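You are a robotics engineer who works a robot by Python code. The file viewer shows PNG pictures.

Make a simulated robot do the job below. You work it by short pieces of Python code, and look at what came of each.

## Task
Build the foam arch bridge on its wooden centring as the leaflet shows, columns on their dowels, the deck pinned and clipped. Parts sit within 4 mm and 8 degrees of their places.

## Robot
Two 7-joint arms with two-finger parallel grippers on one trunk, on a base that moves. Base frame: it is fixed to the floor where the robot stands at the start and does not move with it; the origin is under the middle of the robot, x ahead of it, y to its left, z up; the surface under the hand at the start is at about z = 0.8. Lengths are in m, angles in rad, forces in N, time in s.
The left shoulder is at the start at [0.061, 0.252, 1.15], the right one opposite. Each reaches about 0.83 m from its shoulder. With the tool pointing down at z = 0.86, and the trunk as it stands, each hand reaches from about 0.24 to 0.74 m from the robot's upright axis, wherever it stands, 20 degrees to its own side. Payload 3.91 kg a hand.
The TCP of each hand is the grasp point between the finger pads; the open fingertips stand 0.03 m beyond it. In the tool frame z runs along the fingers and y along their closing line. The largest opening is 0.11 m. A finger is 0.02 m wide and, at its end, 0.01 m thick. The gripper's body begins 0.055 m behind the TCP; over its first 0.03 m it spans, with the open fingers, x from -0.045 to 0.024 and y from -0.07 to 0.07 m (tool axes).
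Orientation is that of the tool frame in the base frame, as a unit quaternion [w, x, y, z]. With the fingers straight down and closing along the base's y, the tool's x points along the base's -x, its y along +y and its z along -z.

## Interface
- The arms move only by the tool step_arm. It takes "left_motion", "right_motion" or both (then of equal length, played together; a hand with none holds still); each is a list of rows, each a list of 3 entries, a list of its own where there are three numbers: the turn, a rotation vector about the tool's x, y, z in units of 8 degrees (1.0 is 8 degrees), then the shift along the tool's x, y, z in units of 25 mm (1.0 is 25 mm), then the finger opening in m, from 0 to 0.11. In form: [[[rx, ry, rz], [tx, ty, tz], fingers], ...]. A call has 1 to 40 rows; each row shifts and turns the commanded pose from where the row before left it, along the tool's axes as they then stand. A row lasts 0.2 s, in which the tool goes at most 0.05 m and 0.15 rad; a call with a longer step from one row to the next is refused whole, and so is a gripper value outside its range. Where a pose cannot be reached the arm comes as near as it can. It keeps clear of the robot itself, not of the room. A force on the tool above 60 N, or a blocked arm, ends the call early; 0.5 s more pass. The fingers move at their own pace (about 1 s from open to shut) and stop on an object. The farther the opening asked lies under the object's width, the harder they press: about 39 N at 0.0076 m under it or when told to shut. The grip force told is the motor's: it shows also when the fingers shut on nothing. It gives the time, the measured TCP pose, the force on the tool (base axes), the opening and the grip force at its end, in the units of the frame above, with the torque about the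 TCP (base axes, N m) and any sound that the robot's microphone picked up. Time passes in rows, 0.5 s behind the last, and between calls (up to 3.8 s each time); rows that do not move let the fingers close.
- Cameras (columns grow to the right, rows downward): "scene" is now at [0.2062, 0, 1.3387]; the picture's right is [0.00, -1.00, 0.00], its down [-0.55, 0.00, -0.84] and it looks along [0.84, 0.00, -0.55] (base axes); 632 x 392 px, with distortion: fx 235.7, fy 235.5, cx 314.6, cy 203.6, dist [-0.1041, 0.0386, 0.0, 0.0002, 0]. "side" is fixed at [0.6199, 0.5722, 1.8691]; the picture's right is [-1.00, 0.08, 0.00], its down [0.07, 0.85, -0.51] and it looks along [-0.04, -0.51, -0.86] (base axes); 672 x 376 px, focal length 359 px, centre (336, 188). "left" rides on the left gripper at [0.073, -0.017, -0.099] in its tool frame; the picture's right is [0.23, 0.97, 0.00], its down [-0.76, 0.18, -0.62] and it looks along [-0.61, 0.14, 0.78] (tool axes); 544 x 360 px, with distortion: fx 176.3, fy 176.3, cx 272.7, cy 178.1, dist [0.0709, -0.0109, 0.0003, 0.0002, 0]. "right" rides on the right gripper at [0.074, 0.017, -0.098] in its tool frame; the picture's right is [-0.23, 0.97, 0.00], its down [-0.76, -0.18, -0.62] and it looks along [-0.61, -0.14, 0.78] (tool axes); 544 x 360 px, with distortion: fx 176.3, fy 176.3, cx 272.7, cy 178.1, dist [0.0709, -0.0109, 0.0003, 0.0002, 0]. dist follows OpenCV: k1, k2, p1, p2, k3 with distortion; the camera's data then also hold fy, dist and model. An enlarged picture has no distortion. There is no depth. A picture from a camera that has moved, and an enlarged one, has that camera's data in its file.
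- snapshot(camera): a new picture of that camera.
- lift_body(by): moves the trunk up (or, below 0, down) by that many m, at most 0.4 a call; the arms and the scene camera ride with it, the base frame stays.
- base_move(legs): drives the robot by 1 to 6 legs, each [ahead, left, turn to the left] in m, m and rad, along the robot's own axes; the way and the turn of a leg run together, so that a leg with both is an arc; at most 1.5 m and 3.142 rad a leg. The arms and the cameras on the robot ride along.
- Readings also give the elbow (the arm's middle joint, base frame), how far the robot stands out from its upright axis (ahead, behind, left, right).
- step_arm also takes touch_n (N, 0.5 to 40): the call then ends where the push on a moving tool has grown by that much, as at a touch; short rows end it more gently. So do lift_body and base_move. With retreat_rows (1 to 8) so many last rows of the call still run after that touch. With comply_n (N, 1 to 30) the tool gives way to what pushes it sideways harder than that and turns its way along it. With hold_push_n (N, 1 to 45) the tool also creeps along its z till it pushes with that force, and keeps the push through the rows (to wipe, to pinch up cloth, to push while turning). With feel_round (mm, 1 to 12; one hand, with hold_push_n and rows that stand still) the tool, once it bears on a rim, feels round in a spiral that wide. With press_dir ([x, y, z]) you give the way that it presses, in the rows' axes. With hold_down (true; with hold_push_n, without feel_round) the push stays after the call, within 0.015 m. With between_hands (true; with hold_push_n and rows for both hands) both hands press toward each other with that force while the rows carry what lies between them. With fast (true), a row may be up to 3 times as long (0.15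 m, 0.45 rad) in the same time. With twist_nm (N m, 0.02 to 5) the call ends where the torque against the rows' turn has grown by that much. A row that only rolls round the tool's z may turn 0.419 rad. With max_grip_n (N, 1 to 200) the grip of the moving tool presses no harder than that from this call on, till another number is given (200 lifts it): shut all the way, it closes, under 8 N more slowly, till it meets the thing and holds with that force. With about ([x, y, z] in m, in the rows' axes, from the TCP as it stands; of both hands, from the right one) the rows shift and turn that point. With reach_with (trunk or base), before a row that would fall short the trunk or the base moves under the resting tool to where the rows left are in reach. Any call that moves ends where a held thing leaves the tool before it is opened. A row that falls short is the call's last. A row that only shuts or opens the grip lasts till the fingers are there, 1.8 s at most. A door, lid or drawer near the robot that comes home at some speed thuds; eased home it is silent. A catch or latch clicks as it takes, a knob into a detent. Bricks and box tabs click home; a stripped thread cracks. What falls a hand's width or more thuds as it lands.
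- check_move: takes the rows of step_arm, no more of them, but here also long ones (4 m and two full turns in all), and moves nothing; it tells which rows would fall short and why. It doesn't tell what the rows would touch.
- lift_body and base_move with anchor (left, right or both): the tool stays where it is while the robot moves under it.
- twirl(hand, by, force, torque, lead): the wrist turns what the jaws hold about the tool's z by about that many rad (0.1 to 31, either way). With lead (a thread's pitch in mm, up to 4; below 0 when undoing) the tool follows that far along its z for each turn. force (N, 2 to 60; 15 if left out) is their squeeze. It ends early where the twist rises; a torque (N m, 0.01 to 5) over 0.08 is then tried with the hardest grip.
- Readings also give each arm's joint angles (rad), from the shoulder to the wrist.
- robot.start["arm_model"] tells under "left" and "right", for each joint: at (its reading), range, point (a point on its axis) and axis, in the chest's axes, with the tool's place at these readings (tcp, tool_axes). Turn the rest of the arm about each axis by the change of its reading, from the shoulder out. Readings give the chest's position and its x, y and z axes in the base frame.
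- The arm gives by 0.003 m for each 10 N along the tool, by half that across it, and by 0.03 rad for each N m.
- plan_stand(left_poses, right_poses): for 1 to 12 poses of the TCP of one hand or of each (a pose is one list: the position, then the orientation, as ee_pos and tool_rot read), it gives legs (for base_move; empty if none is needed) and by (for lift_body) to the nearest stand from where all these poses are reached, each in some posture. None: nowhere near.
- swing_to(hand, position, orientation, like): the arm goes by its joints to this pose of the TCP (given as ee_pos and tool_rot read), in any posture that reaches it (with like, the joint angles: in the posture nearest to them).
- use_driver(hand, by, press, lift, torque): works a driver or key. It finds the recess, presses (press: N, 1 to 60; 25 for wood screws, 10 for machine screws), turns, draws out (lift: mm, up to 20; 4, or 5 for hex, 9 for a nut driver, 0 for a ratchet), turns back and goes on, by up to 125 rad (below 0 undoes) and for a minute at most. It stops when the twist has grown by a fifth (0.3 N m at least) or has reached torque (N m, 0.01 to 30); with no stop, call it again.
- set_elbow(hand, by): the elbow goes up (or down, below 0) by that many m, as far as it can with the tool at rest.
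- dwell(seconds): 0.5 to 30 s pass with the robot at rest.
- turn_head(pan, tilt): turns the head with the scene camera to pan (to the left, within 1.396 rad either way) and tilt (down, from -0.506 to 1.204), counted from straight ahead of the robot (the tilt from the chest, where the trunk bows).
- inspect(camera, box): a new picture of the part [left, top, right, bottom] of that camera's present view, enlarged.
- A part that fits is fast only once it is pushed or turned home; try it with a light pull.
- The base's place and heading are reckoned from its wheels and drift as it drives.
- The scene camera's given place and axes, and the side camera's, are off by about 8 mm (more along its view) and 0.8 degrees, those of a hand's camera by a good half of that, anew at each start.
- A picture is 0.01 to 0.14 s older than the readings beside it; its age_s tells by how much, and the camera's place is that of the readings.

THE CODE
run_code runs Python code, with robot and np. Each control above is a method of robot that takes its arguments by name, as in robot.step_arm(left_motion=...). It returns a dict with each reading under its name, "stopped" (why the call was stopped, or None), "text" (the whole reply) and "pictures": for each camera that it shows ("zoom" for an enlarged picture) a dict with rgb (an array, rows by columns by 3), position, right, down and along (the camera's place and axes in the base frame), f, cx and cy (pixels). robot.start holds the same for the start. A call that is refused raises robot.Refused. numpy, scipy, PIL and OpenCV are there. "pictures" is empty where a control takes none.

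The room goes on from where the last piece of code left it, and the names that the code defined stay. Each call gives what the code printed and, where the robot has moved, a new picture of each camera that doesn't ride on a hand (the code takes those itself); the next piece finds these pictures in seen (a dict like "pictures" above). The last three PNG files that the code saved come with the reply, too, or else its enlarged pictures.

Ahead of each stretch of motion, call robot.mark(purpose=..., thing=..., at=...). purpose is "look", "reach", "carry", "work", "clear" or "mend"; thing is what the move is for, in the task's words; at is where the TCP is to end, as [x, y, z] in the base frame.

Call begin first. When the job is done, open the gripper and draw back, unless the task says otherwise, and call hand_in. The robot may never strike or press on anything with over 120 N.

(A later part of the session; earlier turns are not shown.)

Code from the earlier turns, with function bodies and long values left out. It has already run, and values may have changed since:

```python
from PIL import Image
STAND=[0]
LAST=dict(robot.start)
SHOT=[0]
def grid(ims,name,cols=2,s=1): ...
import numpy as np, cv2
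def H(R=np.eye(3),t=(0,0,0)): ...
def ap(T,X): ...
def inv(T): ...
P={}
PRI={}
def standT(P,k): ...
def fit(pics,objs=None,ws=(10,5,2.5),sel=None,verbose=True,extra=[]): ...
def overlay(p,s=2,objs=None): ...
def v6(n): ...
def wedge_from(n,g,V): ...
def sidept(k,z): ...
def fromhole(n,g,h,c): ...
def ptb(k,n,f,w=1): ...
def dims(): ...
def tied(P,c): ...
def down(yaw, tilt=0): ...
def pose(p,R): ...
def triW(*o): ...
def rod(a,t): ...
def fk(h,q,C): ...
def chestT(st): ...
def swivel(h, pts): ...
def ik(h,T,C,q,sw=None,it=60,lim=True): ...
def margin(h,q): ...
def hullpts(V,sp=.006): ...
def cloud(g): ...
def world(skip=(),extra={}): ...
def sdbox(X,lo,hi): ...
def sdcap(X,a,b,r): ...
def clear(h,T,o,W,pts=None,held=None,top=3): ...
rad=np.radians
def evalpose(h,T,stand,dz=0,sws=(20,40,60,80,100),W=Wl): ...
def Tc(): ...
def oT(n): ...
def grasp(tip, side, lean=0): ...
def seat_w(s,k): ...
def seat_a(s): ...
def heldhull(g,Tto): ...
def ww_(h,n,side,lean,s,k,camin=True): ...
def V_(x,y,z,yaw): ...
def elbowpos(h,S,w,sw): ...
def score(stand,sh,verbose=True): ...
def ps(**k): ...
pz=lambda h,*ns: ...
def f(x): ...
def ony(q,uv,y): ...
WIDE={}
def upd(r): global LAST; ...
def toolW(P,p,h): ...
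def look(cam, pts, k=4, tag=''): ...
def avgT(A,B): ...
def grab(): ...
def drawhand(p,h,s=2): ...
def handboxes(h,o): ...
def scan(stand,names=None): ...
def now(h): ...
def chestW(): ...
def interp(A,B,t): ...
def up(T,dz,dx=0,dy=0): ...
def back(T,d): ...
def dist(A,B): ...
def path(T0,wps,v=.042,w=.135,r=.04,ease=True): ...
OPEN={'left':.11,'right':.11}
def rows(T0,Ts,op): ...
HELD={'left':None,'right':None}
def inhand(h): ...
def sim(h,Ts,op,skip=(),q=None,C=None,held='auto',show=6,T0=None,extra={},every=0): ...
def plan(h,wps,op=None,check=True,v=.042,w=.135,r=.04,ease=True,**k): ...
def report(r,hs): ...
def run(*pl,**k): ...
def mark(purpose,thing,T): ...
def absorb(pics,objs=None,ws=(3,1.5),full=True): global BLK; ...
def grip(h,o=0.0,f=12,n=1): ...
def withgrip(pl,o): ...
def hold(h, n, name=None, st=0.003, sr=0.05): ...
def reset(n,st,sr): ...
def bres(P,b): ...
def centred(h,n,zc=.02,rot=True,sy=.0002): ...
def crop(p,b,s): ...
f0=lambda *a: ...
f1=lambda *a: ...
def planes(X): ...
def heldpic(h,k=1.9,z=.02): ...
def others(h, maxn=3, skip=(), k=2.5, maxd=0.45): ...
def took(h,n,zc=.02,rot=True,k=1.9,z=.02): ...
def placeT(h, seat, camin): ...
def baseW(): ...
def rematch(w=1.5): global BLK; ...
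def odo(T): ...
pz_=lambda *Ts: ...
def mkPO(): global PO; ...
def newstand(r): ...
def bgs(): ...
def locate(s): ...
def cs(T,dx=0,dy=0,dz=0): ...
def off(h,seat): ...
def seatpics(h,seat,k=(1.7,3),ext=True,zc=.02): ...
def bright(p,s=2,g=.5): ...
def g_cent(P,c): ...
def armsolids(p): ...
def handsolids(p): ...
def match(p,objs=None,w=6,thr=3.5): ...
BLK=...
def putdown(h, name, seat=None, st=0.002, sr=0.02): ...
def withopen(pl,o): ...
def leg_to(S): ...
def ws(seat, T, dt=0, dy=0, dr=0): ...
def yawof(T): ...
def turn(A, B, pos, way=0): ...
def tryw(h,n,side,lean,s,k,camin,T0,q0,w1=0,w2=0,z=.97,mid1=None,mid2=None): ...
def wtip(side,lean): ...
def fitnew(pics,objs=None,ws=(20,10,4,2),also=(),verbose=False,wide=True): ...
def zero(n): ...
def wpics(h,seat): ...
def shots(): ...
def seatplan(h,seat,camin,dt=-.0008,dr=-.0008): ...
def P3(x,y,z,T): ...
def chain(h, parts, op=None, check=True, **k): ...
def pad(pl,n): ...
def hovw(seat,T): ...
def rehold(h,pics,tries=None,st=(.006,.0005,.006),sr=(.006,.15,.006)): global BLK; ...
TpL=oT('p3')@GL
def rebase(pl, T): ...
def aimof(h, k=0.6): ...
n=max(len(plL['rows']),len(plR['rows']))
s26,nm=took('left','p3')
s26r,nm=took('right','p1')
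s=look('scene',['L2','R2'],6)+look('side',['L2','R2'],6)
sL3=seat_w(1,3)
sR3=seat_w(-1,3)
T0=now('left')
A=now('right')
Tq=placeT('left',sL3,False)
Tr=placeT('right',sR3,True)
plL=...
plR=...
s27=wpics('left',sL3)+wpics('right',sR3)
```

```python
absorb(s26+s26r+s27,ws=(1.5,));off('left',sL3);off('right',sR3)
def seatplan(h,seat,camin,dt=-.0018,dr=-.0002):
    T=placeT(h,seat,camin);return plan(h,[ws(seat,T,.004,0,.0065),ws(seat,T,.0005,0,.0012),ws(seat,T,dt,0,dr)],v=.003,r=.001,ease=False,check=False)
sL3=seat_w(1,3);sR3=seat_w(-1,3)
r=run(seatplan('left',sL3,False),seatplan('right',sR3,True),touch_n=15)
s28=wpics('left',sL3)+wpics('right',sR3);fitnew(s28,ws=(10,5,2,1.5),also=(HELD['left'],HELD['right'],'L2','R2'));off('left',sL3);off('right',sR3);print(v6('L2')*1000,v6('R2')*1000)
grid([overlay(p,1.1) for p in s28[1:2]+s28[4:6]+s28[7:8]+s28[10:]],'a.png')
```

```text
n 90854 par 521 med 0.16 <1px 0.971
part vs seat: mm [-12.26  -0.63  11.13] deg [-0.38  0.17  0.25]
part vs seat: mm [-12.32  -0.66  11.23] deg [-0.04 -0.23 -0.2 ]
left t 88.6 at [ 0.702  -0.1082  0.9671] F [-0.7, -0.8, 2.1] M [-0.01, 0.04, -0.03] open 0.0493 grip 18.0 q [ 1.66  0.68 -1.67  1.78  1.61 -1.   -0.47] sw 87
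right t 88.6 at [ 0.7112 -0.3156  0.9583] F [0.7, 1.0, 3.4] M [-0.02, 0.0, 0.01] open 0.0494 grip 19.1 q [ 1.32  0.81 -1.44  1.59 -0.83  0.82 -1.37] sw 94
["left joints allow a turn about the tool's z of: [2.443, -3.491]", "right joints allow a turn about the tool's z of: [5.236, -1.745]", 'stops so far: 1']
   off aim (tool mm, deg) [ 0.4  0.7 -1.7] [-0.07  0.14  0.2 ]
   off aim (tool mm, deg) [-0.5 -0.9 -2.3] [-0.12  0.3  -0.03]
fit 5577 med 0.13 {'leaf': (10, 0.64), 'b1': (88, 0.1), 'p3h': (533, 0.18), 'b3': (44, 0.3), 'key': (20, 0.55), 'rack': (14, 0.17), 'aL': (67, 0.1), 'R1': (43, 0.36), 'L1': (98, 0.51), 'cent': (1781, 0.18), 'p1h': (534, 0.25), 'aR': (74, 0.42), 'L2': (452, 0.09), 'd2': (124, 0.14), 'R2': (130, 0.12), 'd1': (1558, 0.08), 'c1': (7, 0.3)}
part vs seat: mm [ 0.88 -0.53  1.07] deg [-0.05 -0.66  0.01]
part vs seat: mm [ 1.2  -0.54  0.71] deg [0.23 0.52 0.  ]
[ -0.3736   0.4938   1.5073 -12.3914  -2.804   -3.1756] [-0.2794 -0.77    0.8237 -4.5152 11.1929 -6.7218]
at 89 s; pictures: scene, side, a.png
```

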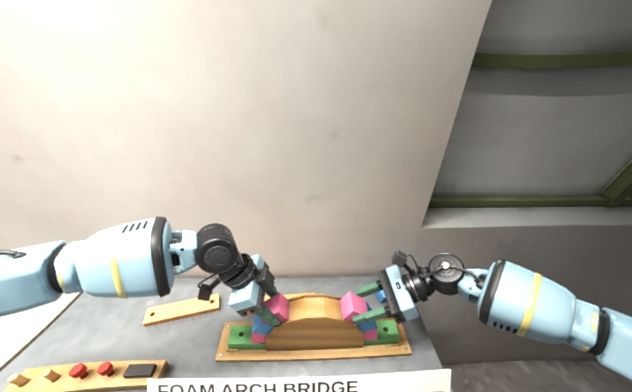

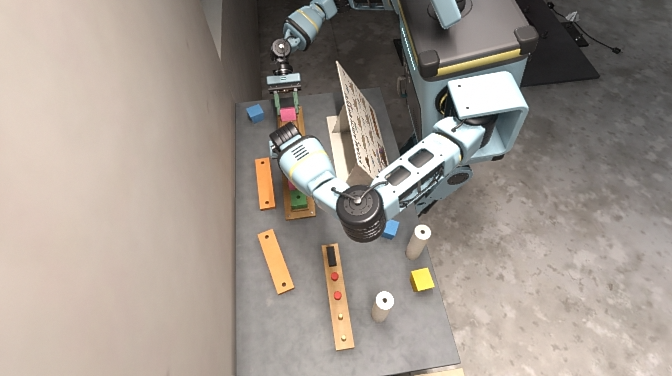

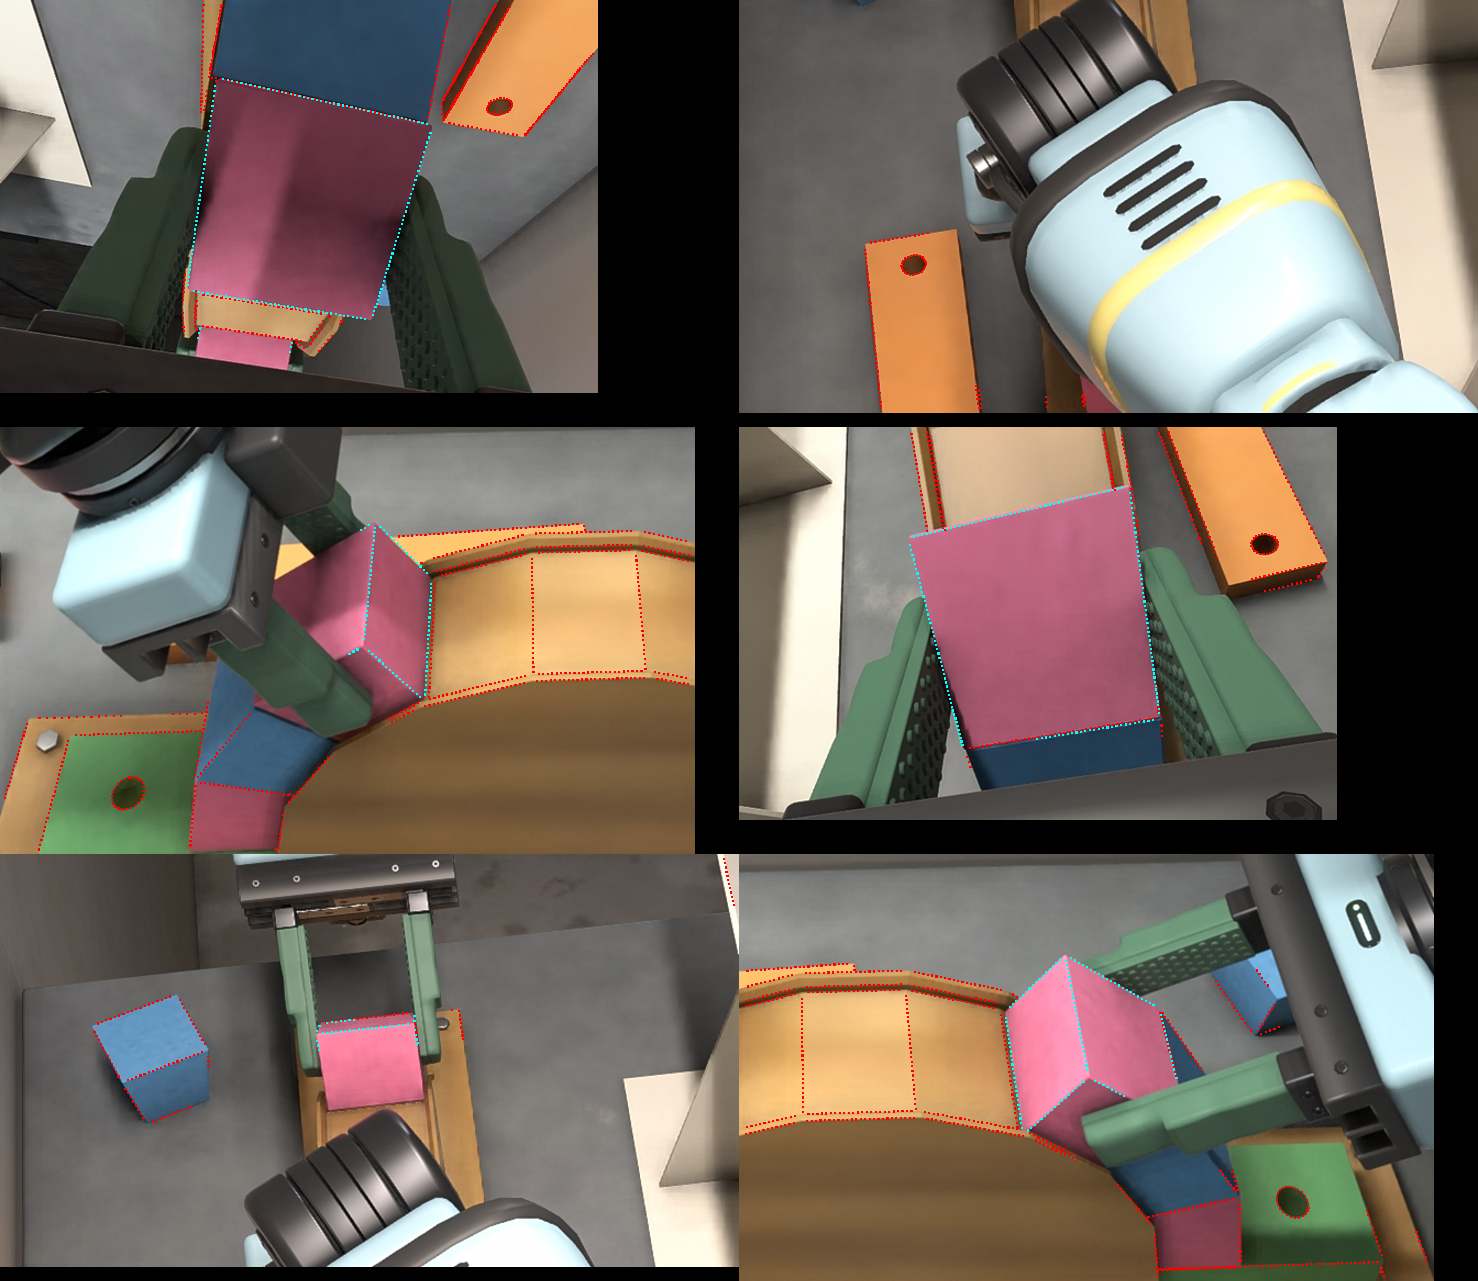

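```python
putdown('left','L3',sL3);putdown('right','R3',sR3)
T0=now('left');A=now('right')
GR=grasp(wtip(-1,-20),-1,-20);TpR=oT('b1')@GR
for lean in(8,13):
    GL=grasp(wtip(-1,lean),-1,lean);TpL=oT('b3')@GL;print(TpL[:3,3],yawof(TpL))
    plL=chain('left',[([back(T0,.06),H(down(rad(45),rad(12)),[.62,.08,1.02]),H(down(rad(-10),rad(lean)),[.47,.135,.95]),up(TpL,.05,.008,.004)],.036,[.02,.06,.03]),([TpL],.022,.01)],op=.068,skip=('b3',),held=None,show=8)
plR=chain('right',[([back(A,.06),H(down(rad(55),rad(-25)),[.79,-.42,1.0]),up(TpR,.052,-.012,-.005)],.034,[.02,.04]),([TpR],.022,.01)],op=.068,skip=('b1',),held=None,show=8)
```

```text
[0.4201 0.1086 0.8461] -25.90622462477362
left 23 rows; ik err 0.0080, limit margin 0.00 (J4 row 16), max dq 0.15, swivel [87, 87, 87, 86, 83, 80, 75, 71] 71 q [ 1.38  1.28 -2.04  2.45  0.88 -1.25 -2.26]
    tip/L3 8@0, tip/table 13@22, tip/cent 15@0, tip/L2 16@0, body/leaf 20@22, wrist/leaf 30@22, fore2/leaf 33@22, fin/leaf 35@22
    left hand would fall short: row 17, 18 (row 17: joint 4 at its end (1 is at the shoulder); short by 0.012 m and 0.052 rad; another posture of the arm reaches the last pose; with reach_with the robot looks for a place from which the rows are in reach)
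[0.4218 0.1078 0.8463] -25.90622462477362
left 23 rows; ik err 0.0000, limit margin 0.01 (J4 row 18), max dq 0.15, swivel [87, 87, 87, 86, 83, 80, 76, 73] 73 q [ 1.4   1.23 -2.02  2.41  1.   -1.31 -2.28]
    tip/L3 8@0, tip/table 12@22, body/leaf 14@22, tip/cent 15@0, tip/L2 16@0, wrist/leaf 16@22, fore2/leaf 19@22, fin/leaf 33@21
    every row is in reach
right 18 rows; ik err 0.0000, limit margin 0.64 (J3 row 15), max dq 0.19, swivel [93, 88, 83, 77, 74, 73] 72 q [ 1.6   0.54 -1.93  1.22 -1.73  0.76  0.41]
    tip/R3 9@0, tip/R2 12@0, tip/table 12@17, tip/cent 15@0, cam/wall 19@17, body/R1 51@16, body/R2 51@17, tip/wall 54@17
    every row is in reach
at 89 s; pictures: scene, side
```

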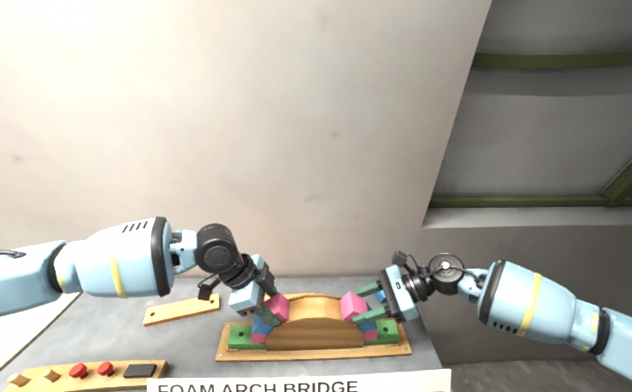

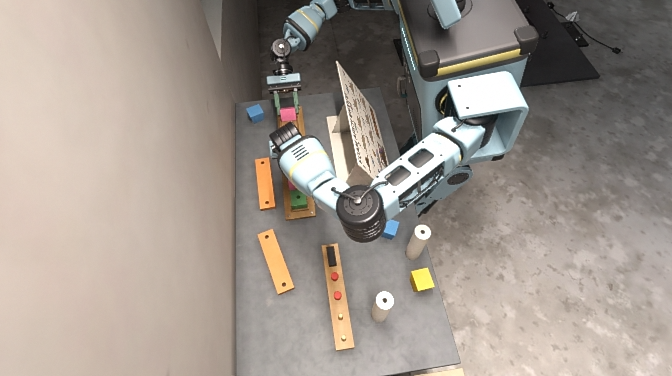

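```python
for lean,d in((9,.03),(10,.025)):
    GL=grasp(wtip(-1,lean),-1,lean);TpL=oT('b3')@GL;ex=np.array([np.cos(rad(-26)),np.sin(rad(-26)),0]);pre=H(t=ex*d+[0,0,.04])@TpL
    plL=chain('left',[([back(T0,.06),H(down(rad(45),rad(12)),[.63,.09,1.02]),H(down(rad(-15),rad(lean)),[.50,.135,.925]),pre],.036,[.02,.06,.03]),([TpL],.02,.01)],op=.068,skip=('b3',),held=None,show=8)
    sim('left',plL['Ts'],.068,held=None,show=3)
```

```text
left 25 rows; ik err 0.0000, limit margin 0.04 (J4 row 19), max dq 0.16, swivel [87, 87, 86, 83, 79, 76, 71] 71 q [ 1.38  1.27 -2.04  2.44  0.91 -1.26 -2.26]
    body/leaf 4@19, tip/L3 8@0, wrist/leaf 13@19, tip/table 13@24, tip/cent 15@0, tip/L2 16@0, fore2/leaf 16@19, fin/leaf 21@19
    every row is in reach
left 25 rows; ik err 0.0000, limit margin 0.04 (J4 row 19), max dq 0.16, swivel [87, 87, 86, 83, 79, 76, 71] 71 q [ 1.38  1.27 -2.04  2.44  0.91 -1.26 -2.26]
    body/leaf 4@19, tip/L3 8@0, tip/b3 9@21
left 24 rows; ik err 0.0000, limit margin 0.04 (J4 row 19), max dq 0.16, swivel [87, 87, 86, 83, 79, 76] 72 q [ 1.39  1.26 -2.03  2.43  0.93 -1.27 -2.27]
    body/leaf 6@19, tip/L3 8@0, wrist/leaf 13@19, tip/table 13@23, tip/cent 15@0, tip/L2 16@0, fore2/leaf 16@19, fin/leaf 22@19
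    every row is in reach
left 24 rows; ik err 0.0000, limit margin 0.04 (J4 row 19), max dq 0.16, swivel [87, 87, 86, 83, 79, 76] 72 q [ 1.39  1.26 -2.03  2.43  0.93 -1.27 -2.27]
    body/leaf 6@19, tip/L3 8@0, tip/b3 9@21
at 89 s; pictures: scene, side
```

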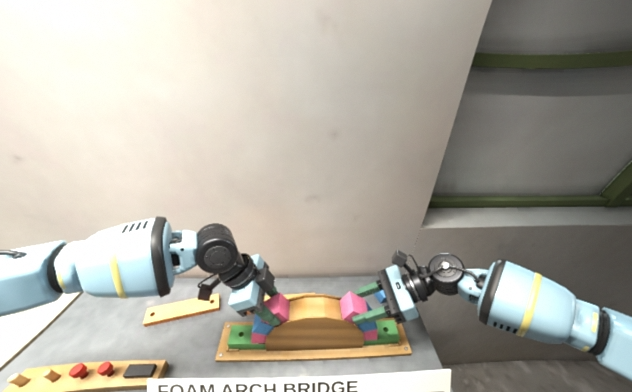

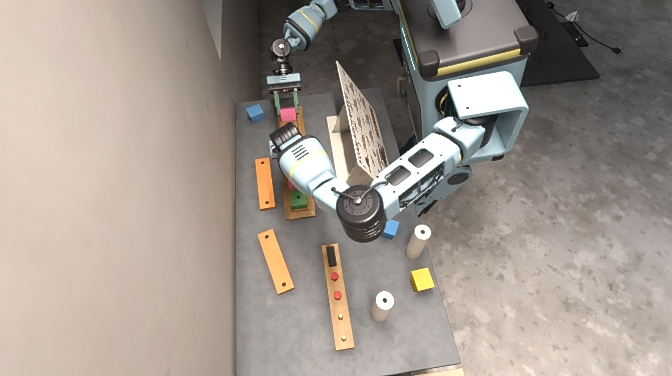

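```python
mark('clear','pink arch wedges',up(T0,.022))
r=robot.step_arm(left_motion=[[[0,0,0],[0,0,0],.068]],right_motion=[[[0,0,0],[0,0,0],.068]]);OPEN.update(left=.068,right=.068)
r=upd(robot.lift_body(by=0.022));report(r,['left','right']);print(r['chest position'],r['chest axes'],r['trunk travel left (down, up)'])
s29=[heldpic(h,1.6,.04) for h in('left','right')]+others('left',2,k=2.2)+others('right',2,k=2.2)+look('scene',['L3','R3'],6)+look('side',['R3'],6)
fitnew(s29,ws=(10,5,2,1.5),also=('L3','R3','L2','R2'));absorb(s29,ws=(1.5,))
def seats(*ns):
    for n in ns: print(n,np.round(v6(n)[:3]*1000,1),np.round(np.degrees(v6(n)[3:]),1),end=' | ')
    print()
seats('L1','L2','L3');seats('R1','R2','R3')
grid([overlay(p,1.1) for p in s29[:2]+s29[6:]],'a.png')
T0=now('left');A=now('right')
for lean in(3,6):
    GL=grasp(wtip(-1,lean),-1,lean);TpL=oT('b3')@GL
    plL=chain('left',[([back(T0,.045),H(down(rad(45),rad(12)),[.62,.08,1.02]),H(down(rad(-12),rad(lean)),[.475,.145,.935]),up(TpL,.042,.004,.002)],.036,[.02,.06,.03]),([TpL],.02,.01)],op=.068,skip=('b3',),held=None,show=8)
TpR=oT('b1')@GR
plR=chain('right',[([back(A,.045),H(down(rad(55),rad(-25)),[.79,-.42,1.0]),up(TpR,.052,-.012,-.005)],.034,[.02,.04]),([TpR],.022,.01)],op=.068,skip=('b1',),held=None,show=8)
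```

```text
left t 90.2 at [ 0.7024 -0.1064  0.9886] F [0.6, 1.6, 0.0] M [-0.01, 0.03, 0.0] open 0.0685 grip 0.0 q [ 1.2   0.6  -1.17  1.7   1.41 -1.32 -0.55] sw 111
right t 90.2 at [ 0.7123 -0.3156  0.9782] F [-0.4, -1.0, 0.3] M [-0.03, 0.01, 0.0] open 0.0682 grip 0.1 q [ 1.01  0.7  -1.07  1.49 -1.09  1.02 -1.27] sw 110
['stops so far: 1']
[0.2258, -0.2047, 1.2621] [[0.9914, -0.0037, -0.1309], [0.0038, 1.0, 0.0], [0.1309, -0.0005, 0.9914]] [-0.512, 0.003]
fit 4468 med 0.15 {'leaf': (9, 0.57), 'c1': (16, 0.22), 'b1': (127, 0.18), 'b3': (35, 0.31), 'key': (5, 0.33), 'clip': (7, 0.32), 'rack': (15, 0.27), 'aL': (65, 0.11), 'aR': (92, 0.26), 'R1': (45, 0.44), 'L1': (49, 1.23), 'cent': (1883, 0.19), 'R3': (335, 0.21), 'L2': (304, 0.23), 'd2': (81, 0.1), 'R2': (89, 0.08), 'd1': (953, 0.07), 'L3': (358, 0.16)}
n 95301 par 551 med 0.159 <1px 0.971
L1 [-0.1 -0.3  0.5] [ 0.2 -0.2  0.1] | L2 [-0.4  0.4  1.1] [-0.6  0.  -0.1] | L3 [ 0.8 -0.3  0.1] [-0.1 -0.1 -0. ] | 
R1 [ 0.  -0.2  0.6] [ 0.1 -0.1  0.2] | R2 [ 0.  -0.4  0.5] [-0.1 -0.  -0. ] | R3 [ 0.8 -0.4  0.2] [0.2 0.5 0.1] | 
left 23 rows; ik err 0.0000, limit margin 0.03 (J4 row 18), max dq 0.14, swivel [110, 107, 102, 97, 90, 81, 79, 77] 77 q [ 0.78  1.3  -1.54  2.38  0.78 -1.24 -2.36]
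    tip/L3 9@0, tip/table 13@22, body/leaf 25@21, tip/L2 30@0, tip/cent 30@0, back/c1 34@20, fin/leaf 39@21, fore/c1 43@22
    every row is in reach
left 23 rows; ik err 0.0000, limit margin 0.06 (J4 row 18), max dq 0.14, swivel [110, 107, 102, 97, 90, 82, 81, 79] 79 q [ 0.8   1.27 -1.53  2.36  0.84 -1.3  -2.38]
    tip/L3 9@0, tip/table 13@22, body/leaf 22@22, tip/L2 30@0, tip/cent 30@0, wrist/leaf 35@22, fin/leaf 37@21, back/c1 38@21
    every row is in reach
right 18 rows; ik err 0.0000, limit margin 0.88 (J5 row 15), max dq 0.16, swivel [109, 104, 100, 97, 96, 96] 97 q [ 1.22  0.49 -1.43  1.04 -1.97  0.94  0.22]
    tip/R3 8@0, tip/table 12@17, cam/wall 19@17, tip/R2 26@1, tip/cent 29@0, body/R2 51@16, body/R1 51@16, tip/wall 54@17
    every row is in reach
at 90 s; pictures: scene, side, a.png
```

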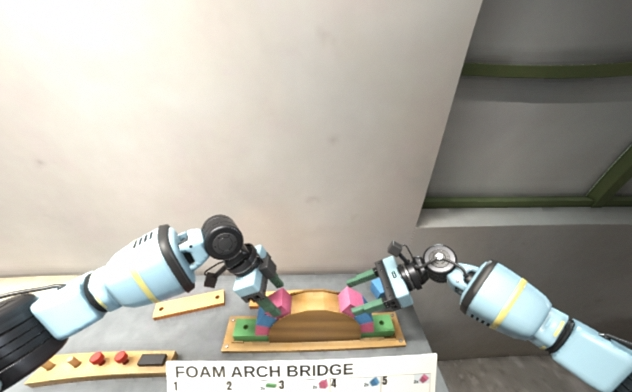

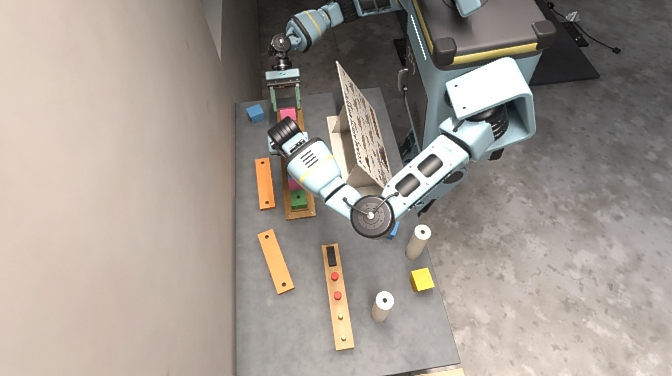

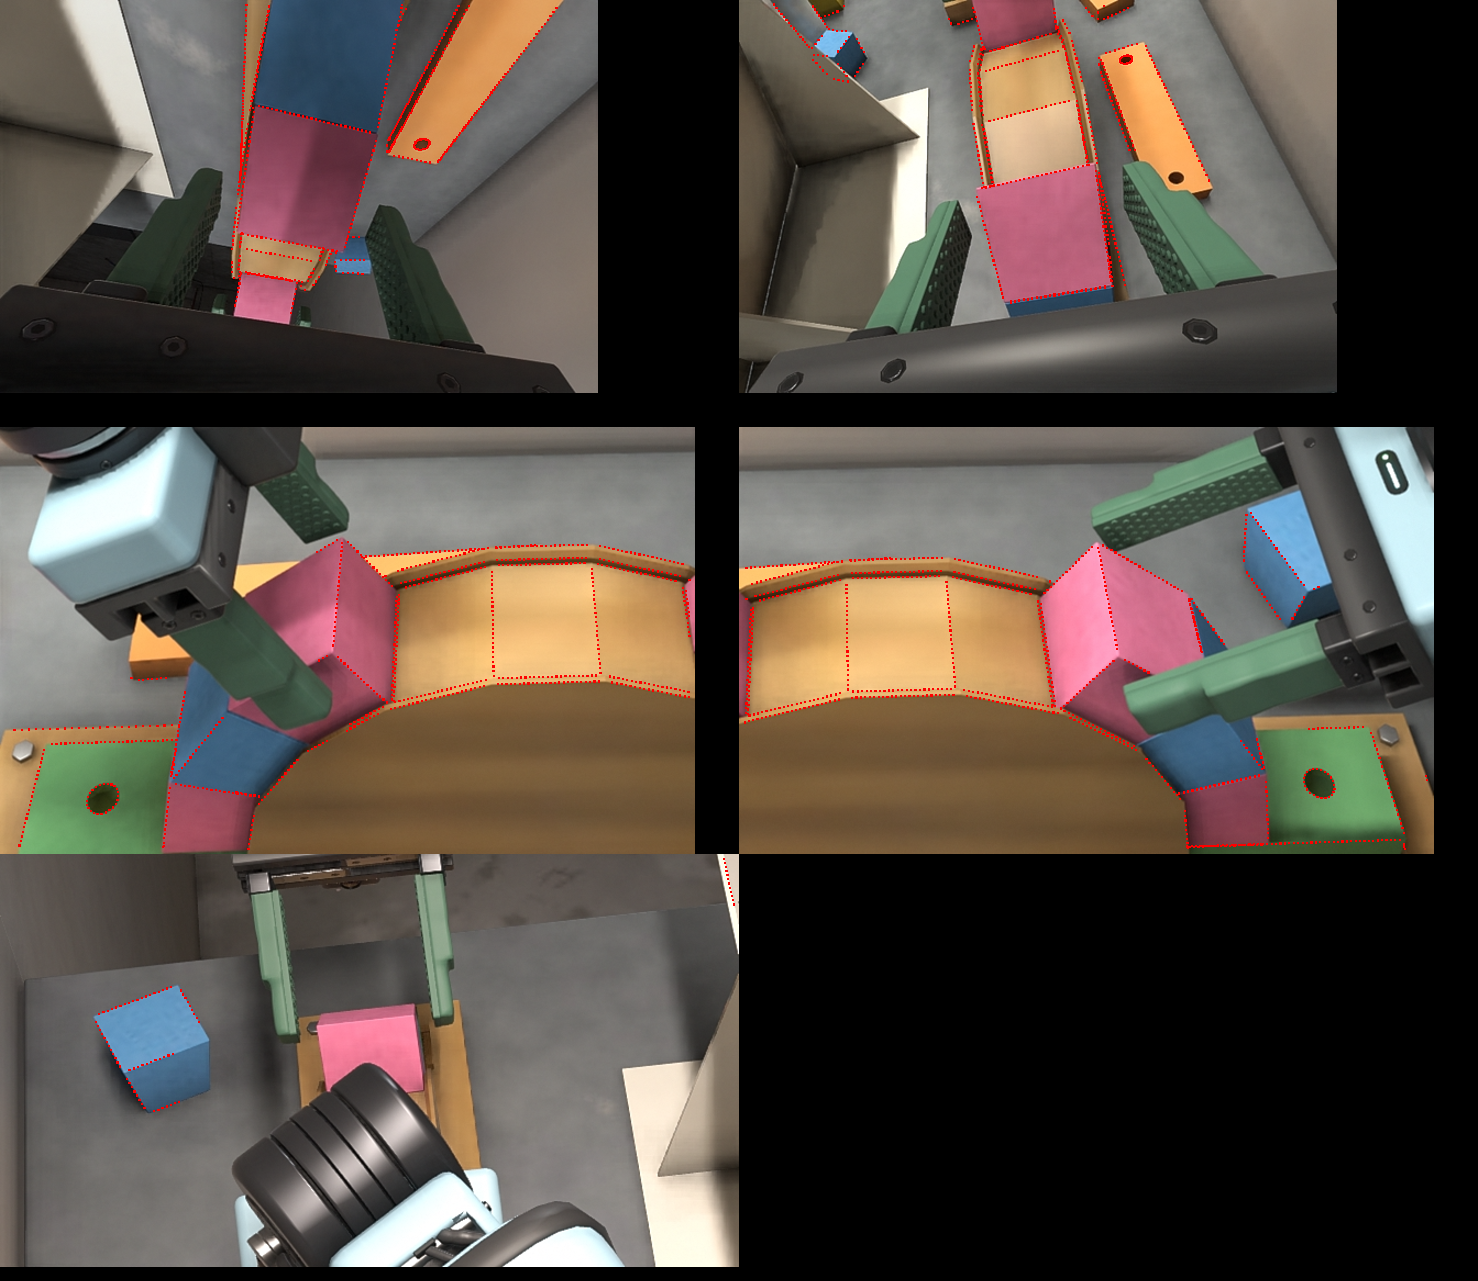

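```python
def here(h,top=4):
    F,pts,_=fk(h,LAST[h+'_joint angles'],chestW());return [x for x in clear(h,now(h),LAST[h+'_opening'],world(),pts,top=60) if x[1] in('fore','fore2','elbow','upper','wrist')][:top]
print(here('left'),here('right'))
n=max(len(plL['rows']),len(plR['rows']));mark('reach','blue arch wedges',TpL)
r=run(withgrip(pad(plL,n),0.0),withgrip(pad(plR,n),0.0),max_grip_n=20)
s30,nm=took('left','b3');BLK.append(centred('left',nm));Image.open('a.png').save('b.png')
s30r,nm=took('right','b1');BLK.append(centred('right',nm))
sL4=seat_w(1,4);sR4=seat_w(-1,4);T0=now('left');A=now('right')
Tq=placeT('left',sL4,False);Tr=placeT('right',sR4,True)
plL=plan('left',[up(T0,.03,.006,.004),H(down(rad(-10),rad(6)),[.49,.15,.93]),H(down(rad(50),rad(12)),[.64,.06,1.04]),ws(sL4,Tq,.0,0,.06),hovw(sL4,Tq)],r=[.015,.04,.06,.03],v=.034,show=8)
plR=plan('right',[up(A,.06,-.01),H(down(rad(50),rad(-28)),[.80,-.39,1.02]),ws(sR4,Tr,.005,0,.06),hovw(sR4,Tr)],r=[.025,.05,.03],v=.03,show=8)
```

```text
[(68, 'fore', 'leaf'), (126, 'elbow', 'leaf'), (127, 'upper', 'leaf'), (129, 'elbow', 'c2')] [(101, 'fore', 'leaf'), (142, 'wrist', 'R2'), (143, 'wrist', 'R3'), (145, 'wrist', 'leaf')]
left t 96.5 at [0.4207 0.1118 0.846 ] F [-0.1, -0.2, -0.6] M [0.0, 0.02, 0.01] open 0.049 grip 17.2 q [ 0.78  1.28 -1.51  2.36  0.84 -1.29 -2.4 ] sw 79
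right t 96.5 at [ 0.8421 -0.4262  0.8486] F [0.5, -0.1, 0.5] M [-0.05, 0.04, -0.01] open 0.049 grip 17.2 q [ 1.21  0.49 -1.4   1.05 -1.99  0.96  0.21] sw 99
["left joints allow a turn about the tool's z of: [0.698, -6.283]", "right joints allow a turn about the tool's z of: [2.967, -3.316]", 'stops so far: 1']
   off aim (tool mm, deg) [-0.2 -3.2 -0. ] [0.   0.27 0.08]
   off aim (tool mm, deg) [ 0.2  2.4 -2.5] [-0.29 -0.12 -0.15]
fit 29 med 0.18 {'c1': (29, 0.18)}
fit 279 med 0.25 {'b3h': (250, 0.25), 'c1': (29, 0.21)}
moved by grip [-1.1 -3.1  1.   0.7 -1.9  1.7] centre in tool [ 1.5 -0.  23. ] shot [-0.3  0.  -0.3  0.  -0.1 -0. ]
fit 327 med 0.26 {'d1': (121, 0.15), 'cent': (206, 0.5)}
fit 428 med 0.30 {'d1': (122, 0.14), 'b1h': (105, 0.6), 'cent': (201, 0.47)}
moved by grip [ 1.7 -1.1 -0.9  0.3  1.1 10.4] centre in tool [-1.4 -0.2 26. ] shot [-1.7 -3.5  1.8 -0.  -2.1 -1.1]
left 20 rows; ik err 0.0000, limit margin 0.10 (J4 row 1), max dq 0.15, swivel [79, 84, 93, 100, 106, 111, 113] 113 q [ 1.23  0.47 -1.17  1.66  1.37 -1.36 -0.46]
    held/cent 7@19, held/table 9@0, held/L3 10@17, tip/cent 19@19, tip/table 21@0, tip/L3 25@18, body/leaf 27@0, back/c1 37@0
    every row is in reach
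right 15 rows; ik err 0.0000, limit margin 0.85 (J4 row 11), max dq 0.11, swivel [98, 98, 99, 101, 102, 104, 106, 106] 106 q [ 1.26  0.6  -1.26  1.62 -1.48  1.1  -0.75]
    held/table 6@0, held/cent 7@14, held/R3 11@12, tip/table 19@0, tip/cent 20@14, cam/wall 22@0, fin/R3 25@14, tip/R3 26@14
    every row is in reach
at 97 s; pictures: scene, side, b.png, a.png
```

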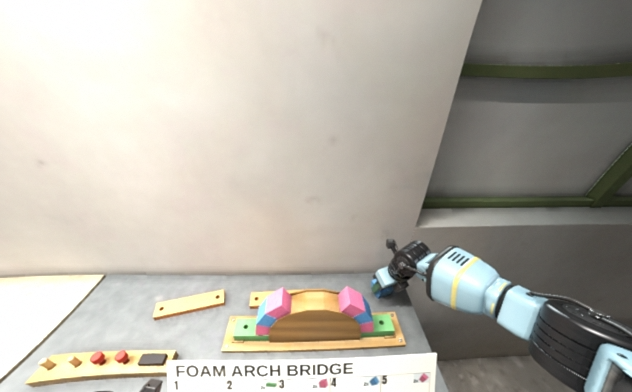

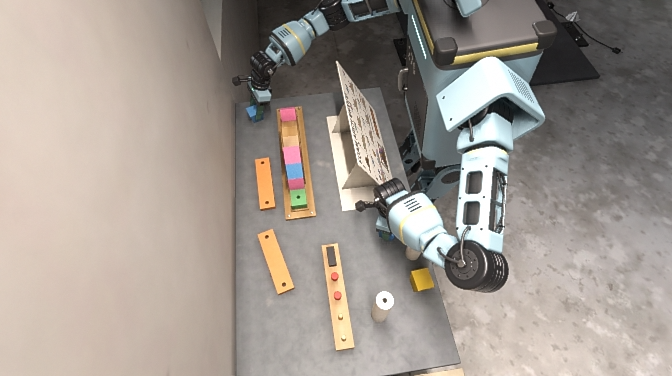

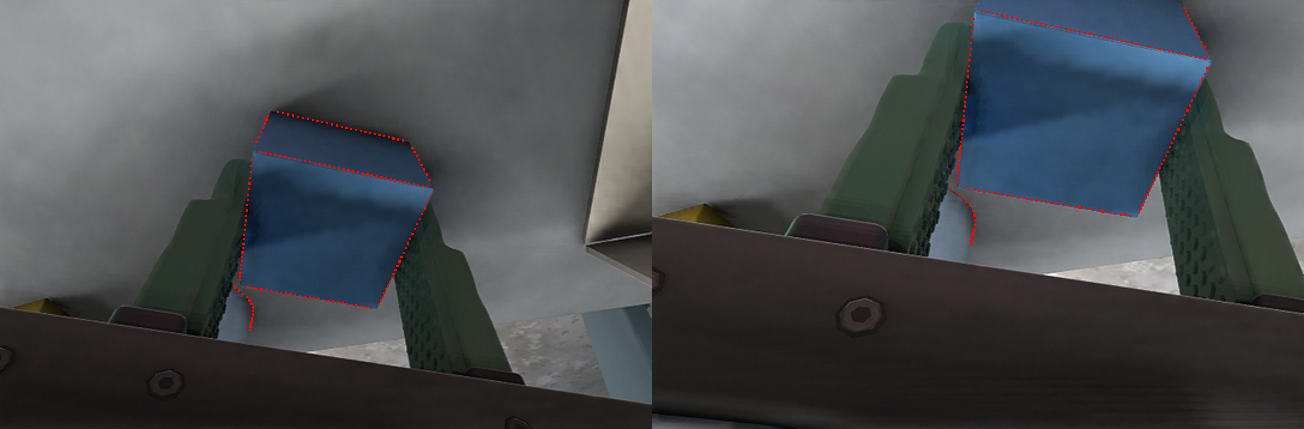

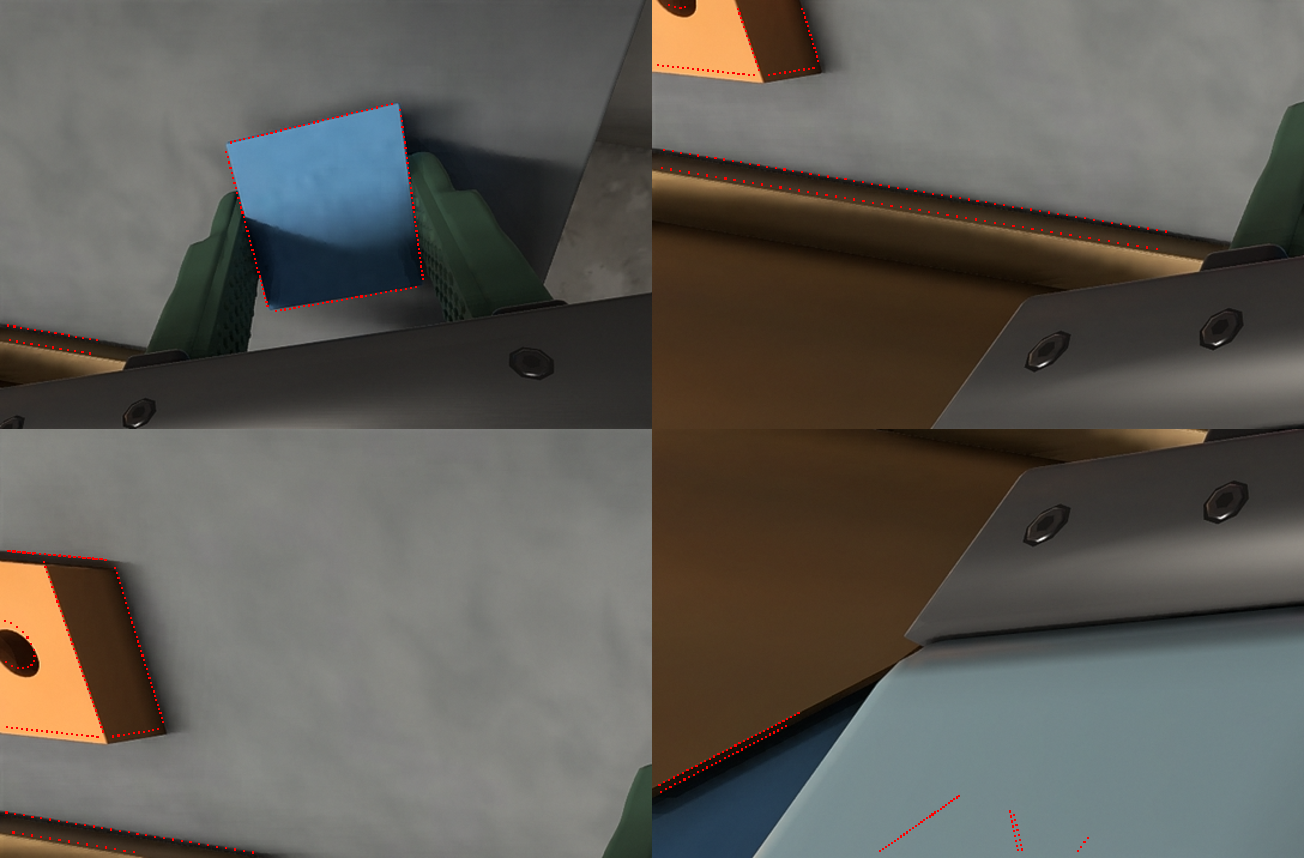

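```python
import inspect as _insp
import linecache
print(HELD,OPEN,SHOT)
print(v6('sh%dright'%SHOT[0]),v6('b1h'),v6('b3h'))
print([PRI['b1h.%d'%i] for i in range(6)])
print([ (p['cam'],p['shot'],p.get('tag')) for p in s30r])
dims()
```

```text
{'left': 'b3h', 'right': 'b1h'} {'left': 0.0, 'right': 0.0} [30]
[-0.0017 -0.0035  0.0018 -0.     -0.0021 -0.0011] [ 0.0017 -0.0011 -0.0009  0.0003  0.0011  0.0104] [-0.0011 -0.0031  0.001   0.0007 -0.0019  0.0017]
[(0.0, np.float64(0.003)), (0.0, np.float64(0.003)), (0.0, np.float64(0.0004)), (0.0, np.float64(0.004)), (0.0, np.float64(0.004)), (0.0, np.float64(0.02))]
[('right', 30, 'held'), ('right', 30, 'cent'), ('right', 30, 'd1'), ('right', 30, 'R2')]
zt=0.8023(0.0003)  wb=0.0394(0.0001)  wt=0.0534(0.0000)  wh=0.0393(0.0000)  ww=0.0497(0.0000)  kb=0.0381(0.0001)  kt=0.0577(0.0001)  kh=0.0512(0.0001)
al=0.0994(0.0001)  aw=0.0498(0.0000)  ah=0.0295(0.0000)  ax=0.0198(0.0000)  ar=0.0064(0.0000)
dl=0.2040(0.0001)  dw=0.0499(0.0000)  dh=0.0154(0.0000)  dx1=0.0826(0.0001)  dx2=-0.0825(0.0001)  dr1=0.0065(0.0000)  dr2=0.0066(0.0000)
ch=0.1648(0.0001)  cr=0.0220(0.0000)  chr=0.0062(0.0000)  wr=0.0059(0.0001)  wr2=0.0057(0.0001)  wtop=0.0567(0.0001)  pr=0.0109(0.0001)  pr2=0.0109(0.0000)  pc=0.0004(0.0025)  ph=0.0156(0.0049)  psr=0.0060(0.0001)  ptop=0.0588(0.0025)
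ll=0.0593(0.0001)  lw=0.0231(0.0001)  lh=0.0135(0.0001)  rl=0.3000(0.0001)  rw=0.0499(0.0000)  rh=0.0255(0.0000)
Pl=0.4900(0.0002)  Pw=0.0996(0.0001)  Pt=0.0113(0.0000)  Z0=0.0305(0.0000)  R=0.1150(0.0001)  Rl=0.1183(0.0001)  Cw=0.0510(0.0000)  Cw2=0.0592(0.0000)
Ux0=0.1905(0.0001)  Ux1=0.2163(0.0001)  Ux2=0.2220(0.0001)  Uy1=0.0260(0.0001)  Uy2=0.0298(0.0000)  Uh=0.0059(0.0000)  Fw=0.4207(0.0002)  Fd=0.1514(0.0001)  Fh=0.2665(0.0001)
at 97 s; pictures: none, as the robot has not moved
```

```python
zero('sh%dright'%SHOT[0]); zero('b1h')
PRI['b1h.2']=(0.0,0.002)
pics=[WIDE[SHOT[0]]['right'],s30r[0]]
b=fit(pics,['b1h'],ws=(12,6,3,2),sel=lambda k:k.startswith('b1h.'))
print(np.round(v6('b1h')*1000,1), np.round(inhand('right')[:3,3]*1000,1))
print('centre in tool R',np.round(ap(inhand('right'),[0,0,.02])*1000,1),'L',np.round(ap(inhand('left'),[0,0,.02])*1000,1))
print(np.round(inhand('right')[:3,:3],3));print(np.round(inhand('left')[:3,:3],3))
grid([overlay(WIDE[SHOT[0]]['right'],1.5),overlay(s30r[0],1.5),overlay(WIDE[SHOT[0]]['left'],1.5),overlay(heldpic('left'),1.5)],'a.png')
```

```text
n 133 par 6 med 0.114 <1px 0.94
n 155 par 6 med 0.151 <1px 0.903
n 153 par 6 med 0.142 <1px 0.954
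n 153 par 6 med 0.152 <1px 0.967
[ 1.7 -1.2 -2.1  0.5  0.1  5.9] [-8.6 -0.3 45.9]
centre in tool R [-1.8 -0.2 27.1] L [ 1.5 -0.  23. ]
[[-0.941  0.002  0.338]
 [ 0.004  1.     0.006]
 [-0.338  0.007 -0.941]]
[[-0.995  0.003 -0.098]
 [ 0.003  1.    -0.001]
 [ 0.098 -0.001 -0.995]]
at 97 s; pictures: a.png
```

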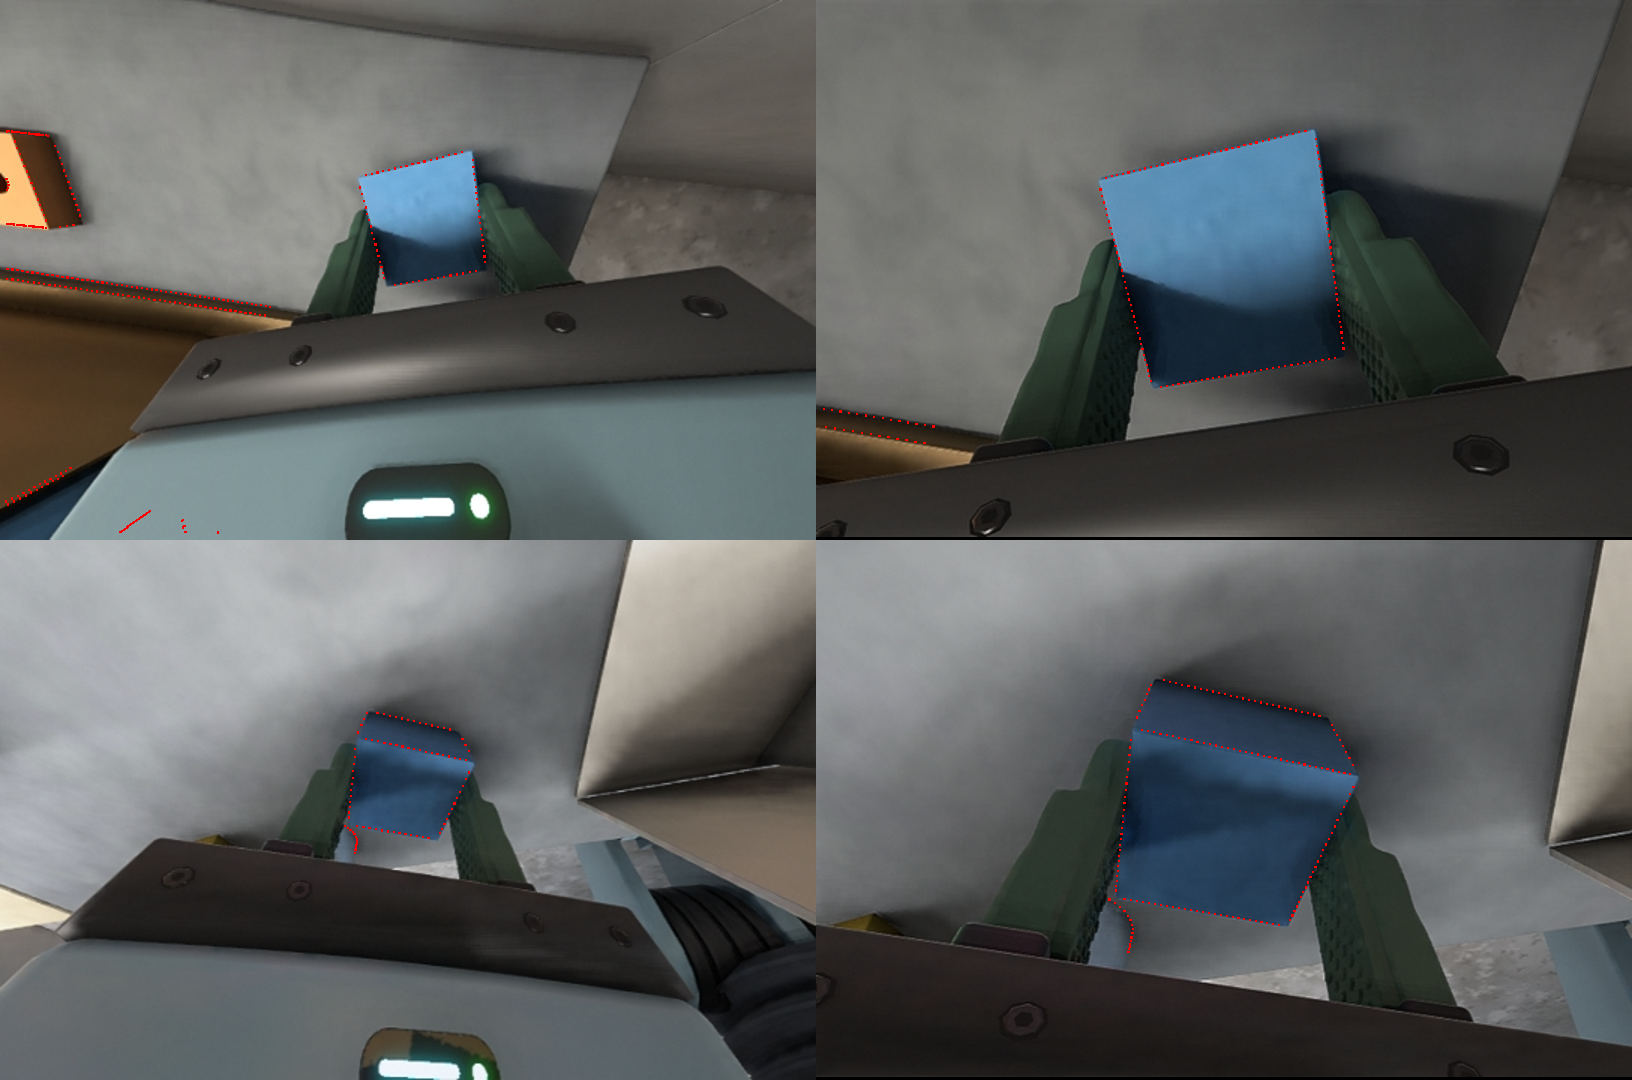

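```python
ks=[k for k in linecache.cache if k.startswith('code')]
ks.sort(key=lambda k:int(k[4:]) if k[4:].isdigit() else 0); print(ks[-5:])
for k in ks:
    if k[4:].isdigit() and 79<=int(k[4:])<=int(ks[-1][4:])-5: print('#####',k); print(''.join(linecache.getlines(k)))
```

```text
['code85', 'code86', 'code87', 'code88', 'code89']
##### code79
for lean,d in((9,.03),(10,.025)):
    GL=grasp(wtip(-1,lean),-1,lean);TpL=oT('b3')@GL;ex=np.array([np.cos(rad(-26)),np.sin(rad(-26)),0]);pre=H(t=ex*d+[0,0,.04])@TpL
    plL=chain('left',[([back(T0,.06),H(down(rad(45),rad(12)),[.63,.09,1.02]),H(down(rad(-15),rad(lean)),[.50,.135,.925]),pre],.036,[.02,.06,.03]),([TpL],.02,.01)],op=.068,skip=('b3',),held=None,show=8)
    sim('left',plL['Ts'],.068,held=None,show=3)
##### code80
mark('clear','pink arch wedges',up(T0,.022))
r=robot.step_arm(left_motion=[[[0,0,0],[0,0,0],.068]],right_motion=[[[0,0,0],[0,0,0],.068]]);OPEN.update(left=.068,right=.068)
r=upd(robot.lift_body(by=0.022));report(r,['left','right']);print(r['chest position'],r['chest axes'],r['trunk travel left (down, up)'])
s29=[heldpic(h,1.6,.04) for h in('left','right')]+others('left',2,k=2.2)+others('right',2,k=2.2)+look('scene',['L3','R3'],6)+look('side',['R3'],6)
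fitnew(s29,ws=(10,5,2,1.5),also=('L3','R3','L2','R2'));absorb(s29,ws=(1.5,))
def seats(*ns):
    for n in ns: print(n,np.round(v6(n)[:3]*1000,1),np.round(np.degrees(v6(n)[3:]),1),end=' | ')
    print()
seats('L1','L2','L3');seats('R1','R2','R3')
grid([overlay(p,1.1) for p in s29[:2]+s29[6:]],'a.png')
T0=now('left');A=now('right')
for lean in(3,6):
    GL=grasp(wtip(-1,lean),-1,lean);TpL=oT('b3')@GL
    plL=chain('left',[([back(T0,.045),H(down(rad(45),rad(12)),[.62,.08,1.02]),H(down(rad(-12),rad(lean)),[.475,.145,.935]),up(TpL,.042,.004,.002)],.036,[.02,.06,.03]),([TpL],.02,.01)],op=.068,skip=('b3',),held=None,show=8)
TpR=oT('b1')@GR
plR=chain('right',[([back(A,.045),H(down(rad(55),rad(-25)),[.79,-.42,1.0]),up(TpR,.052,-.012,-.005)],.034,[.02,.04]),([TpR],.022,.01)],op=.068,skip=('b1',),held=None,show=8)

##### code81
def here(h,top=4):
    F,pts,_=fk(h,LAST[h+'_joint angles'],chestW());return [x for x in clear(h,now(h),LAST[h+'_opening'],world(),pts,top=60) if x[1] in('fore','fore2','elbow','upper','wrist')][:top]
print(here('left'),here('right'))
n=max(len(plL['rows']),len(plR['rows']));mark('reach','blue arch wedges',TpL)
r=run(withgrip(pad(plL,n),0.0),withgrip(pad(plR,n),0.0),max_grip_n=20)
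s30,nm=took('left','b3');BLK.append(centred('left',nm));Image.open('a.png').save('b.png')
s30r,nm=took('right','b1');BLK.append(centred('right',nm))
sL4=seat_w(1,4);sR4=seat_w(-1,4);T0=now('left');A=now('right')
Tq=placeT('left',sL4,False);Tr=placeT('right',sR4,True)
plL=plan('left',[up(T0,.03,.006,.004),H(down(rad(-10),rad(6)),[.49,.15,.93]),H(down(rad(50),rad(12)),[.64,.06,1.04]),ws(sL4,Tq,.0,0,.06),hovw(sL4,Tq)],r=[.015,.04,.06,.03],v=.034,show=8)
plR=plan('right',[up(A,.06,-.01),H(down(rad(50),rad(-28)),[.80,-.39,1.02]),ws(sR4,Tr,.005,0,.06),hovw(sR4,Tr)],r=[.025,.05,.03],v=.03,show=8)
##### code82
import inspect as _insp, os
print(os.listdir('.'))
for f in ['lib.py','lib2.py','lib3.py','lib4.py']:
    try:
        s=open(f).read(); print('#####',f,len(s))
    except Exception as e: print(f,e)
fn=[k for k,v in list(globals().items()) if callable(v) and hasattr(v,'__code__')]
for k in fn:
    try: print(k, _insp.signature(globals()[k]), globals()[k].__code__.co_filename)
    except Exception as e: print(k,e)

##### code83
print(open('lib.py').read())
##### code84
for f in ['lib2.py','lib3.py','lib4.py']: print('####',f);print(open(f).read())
at 97 s; pictures: none, as the robot has not moved
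```

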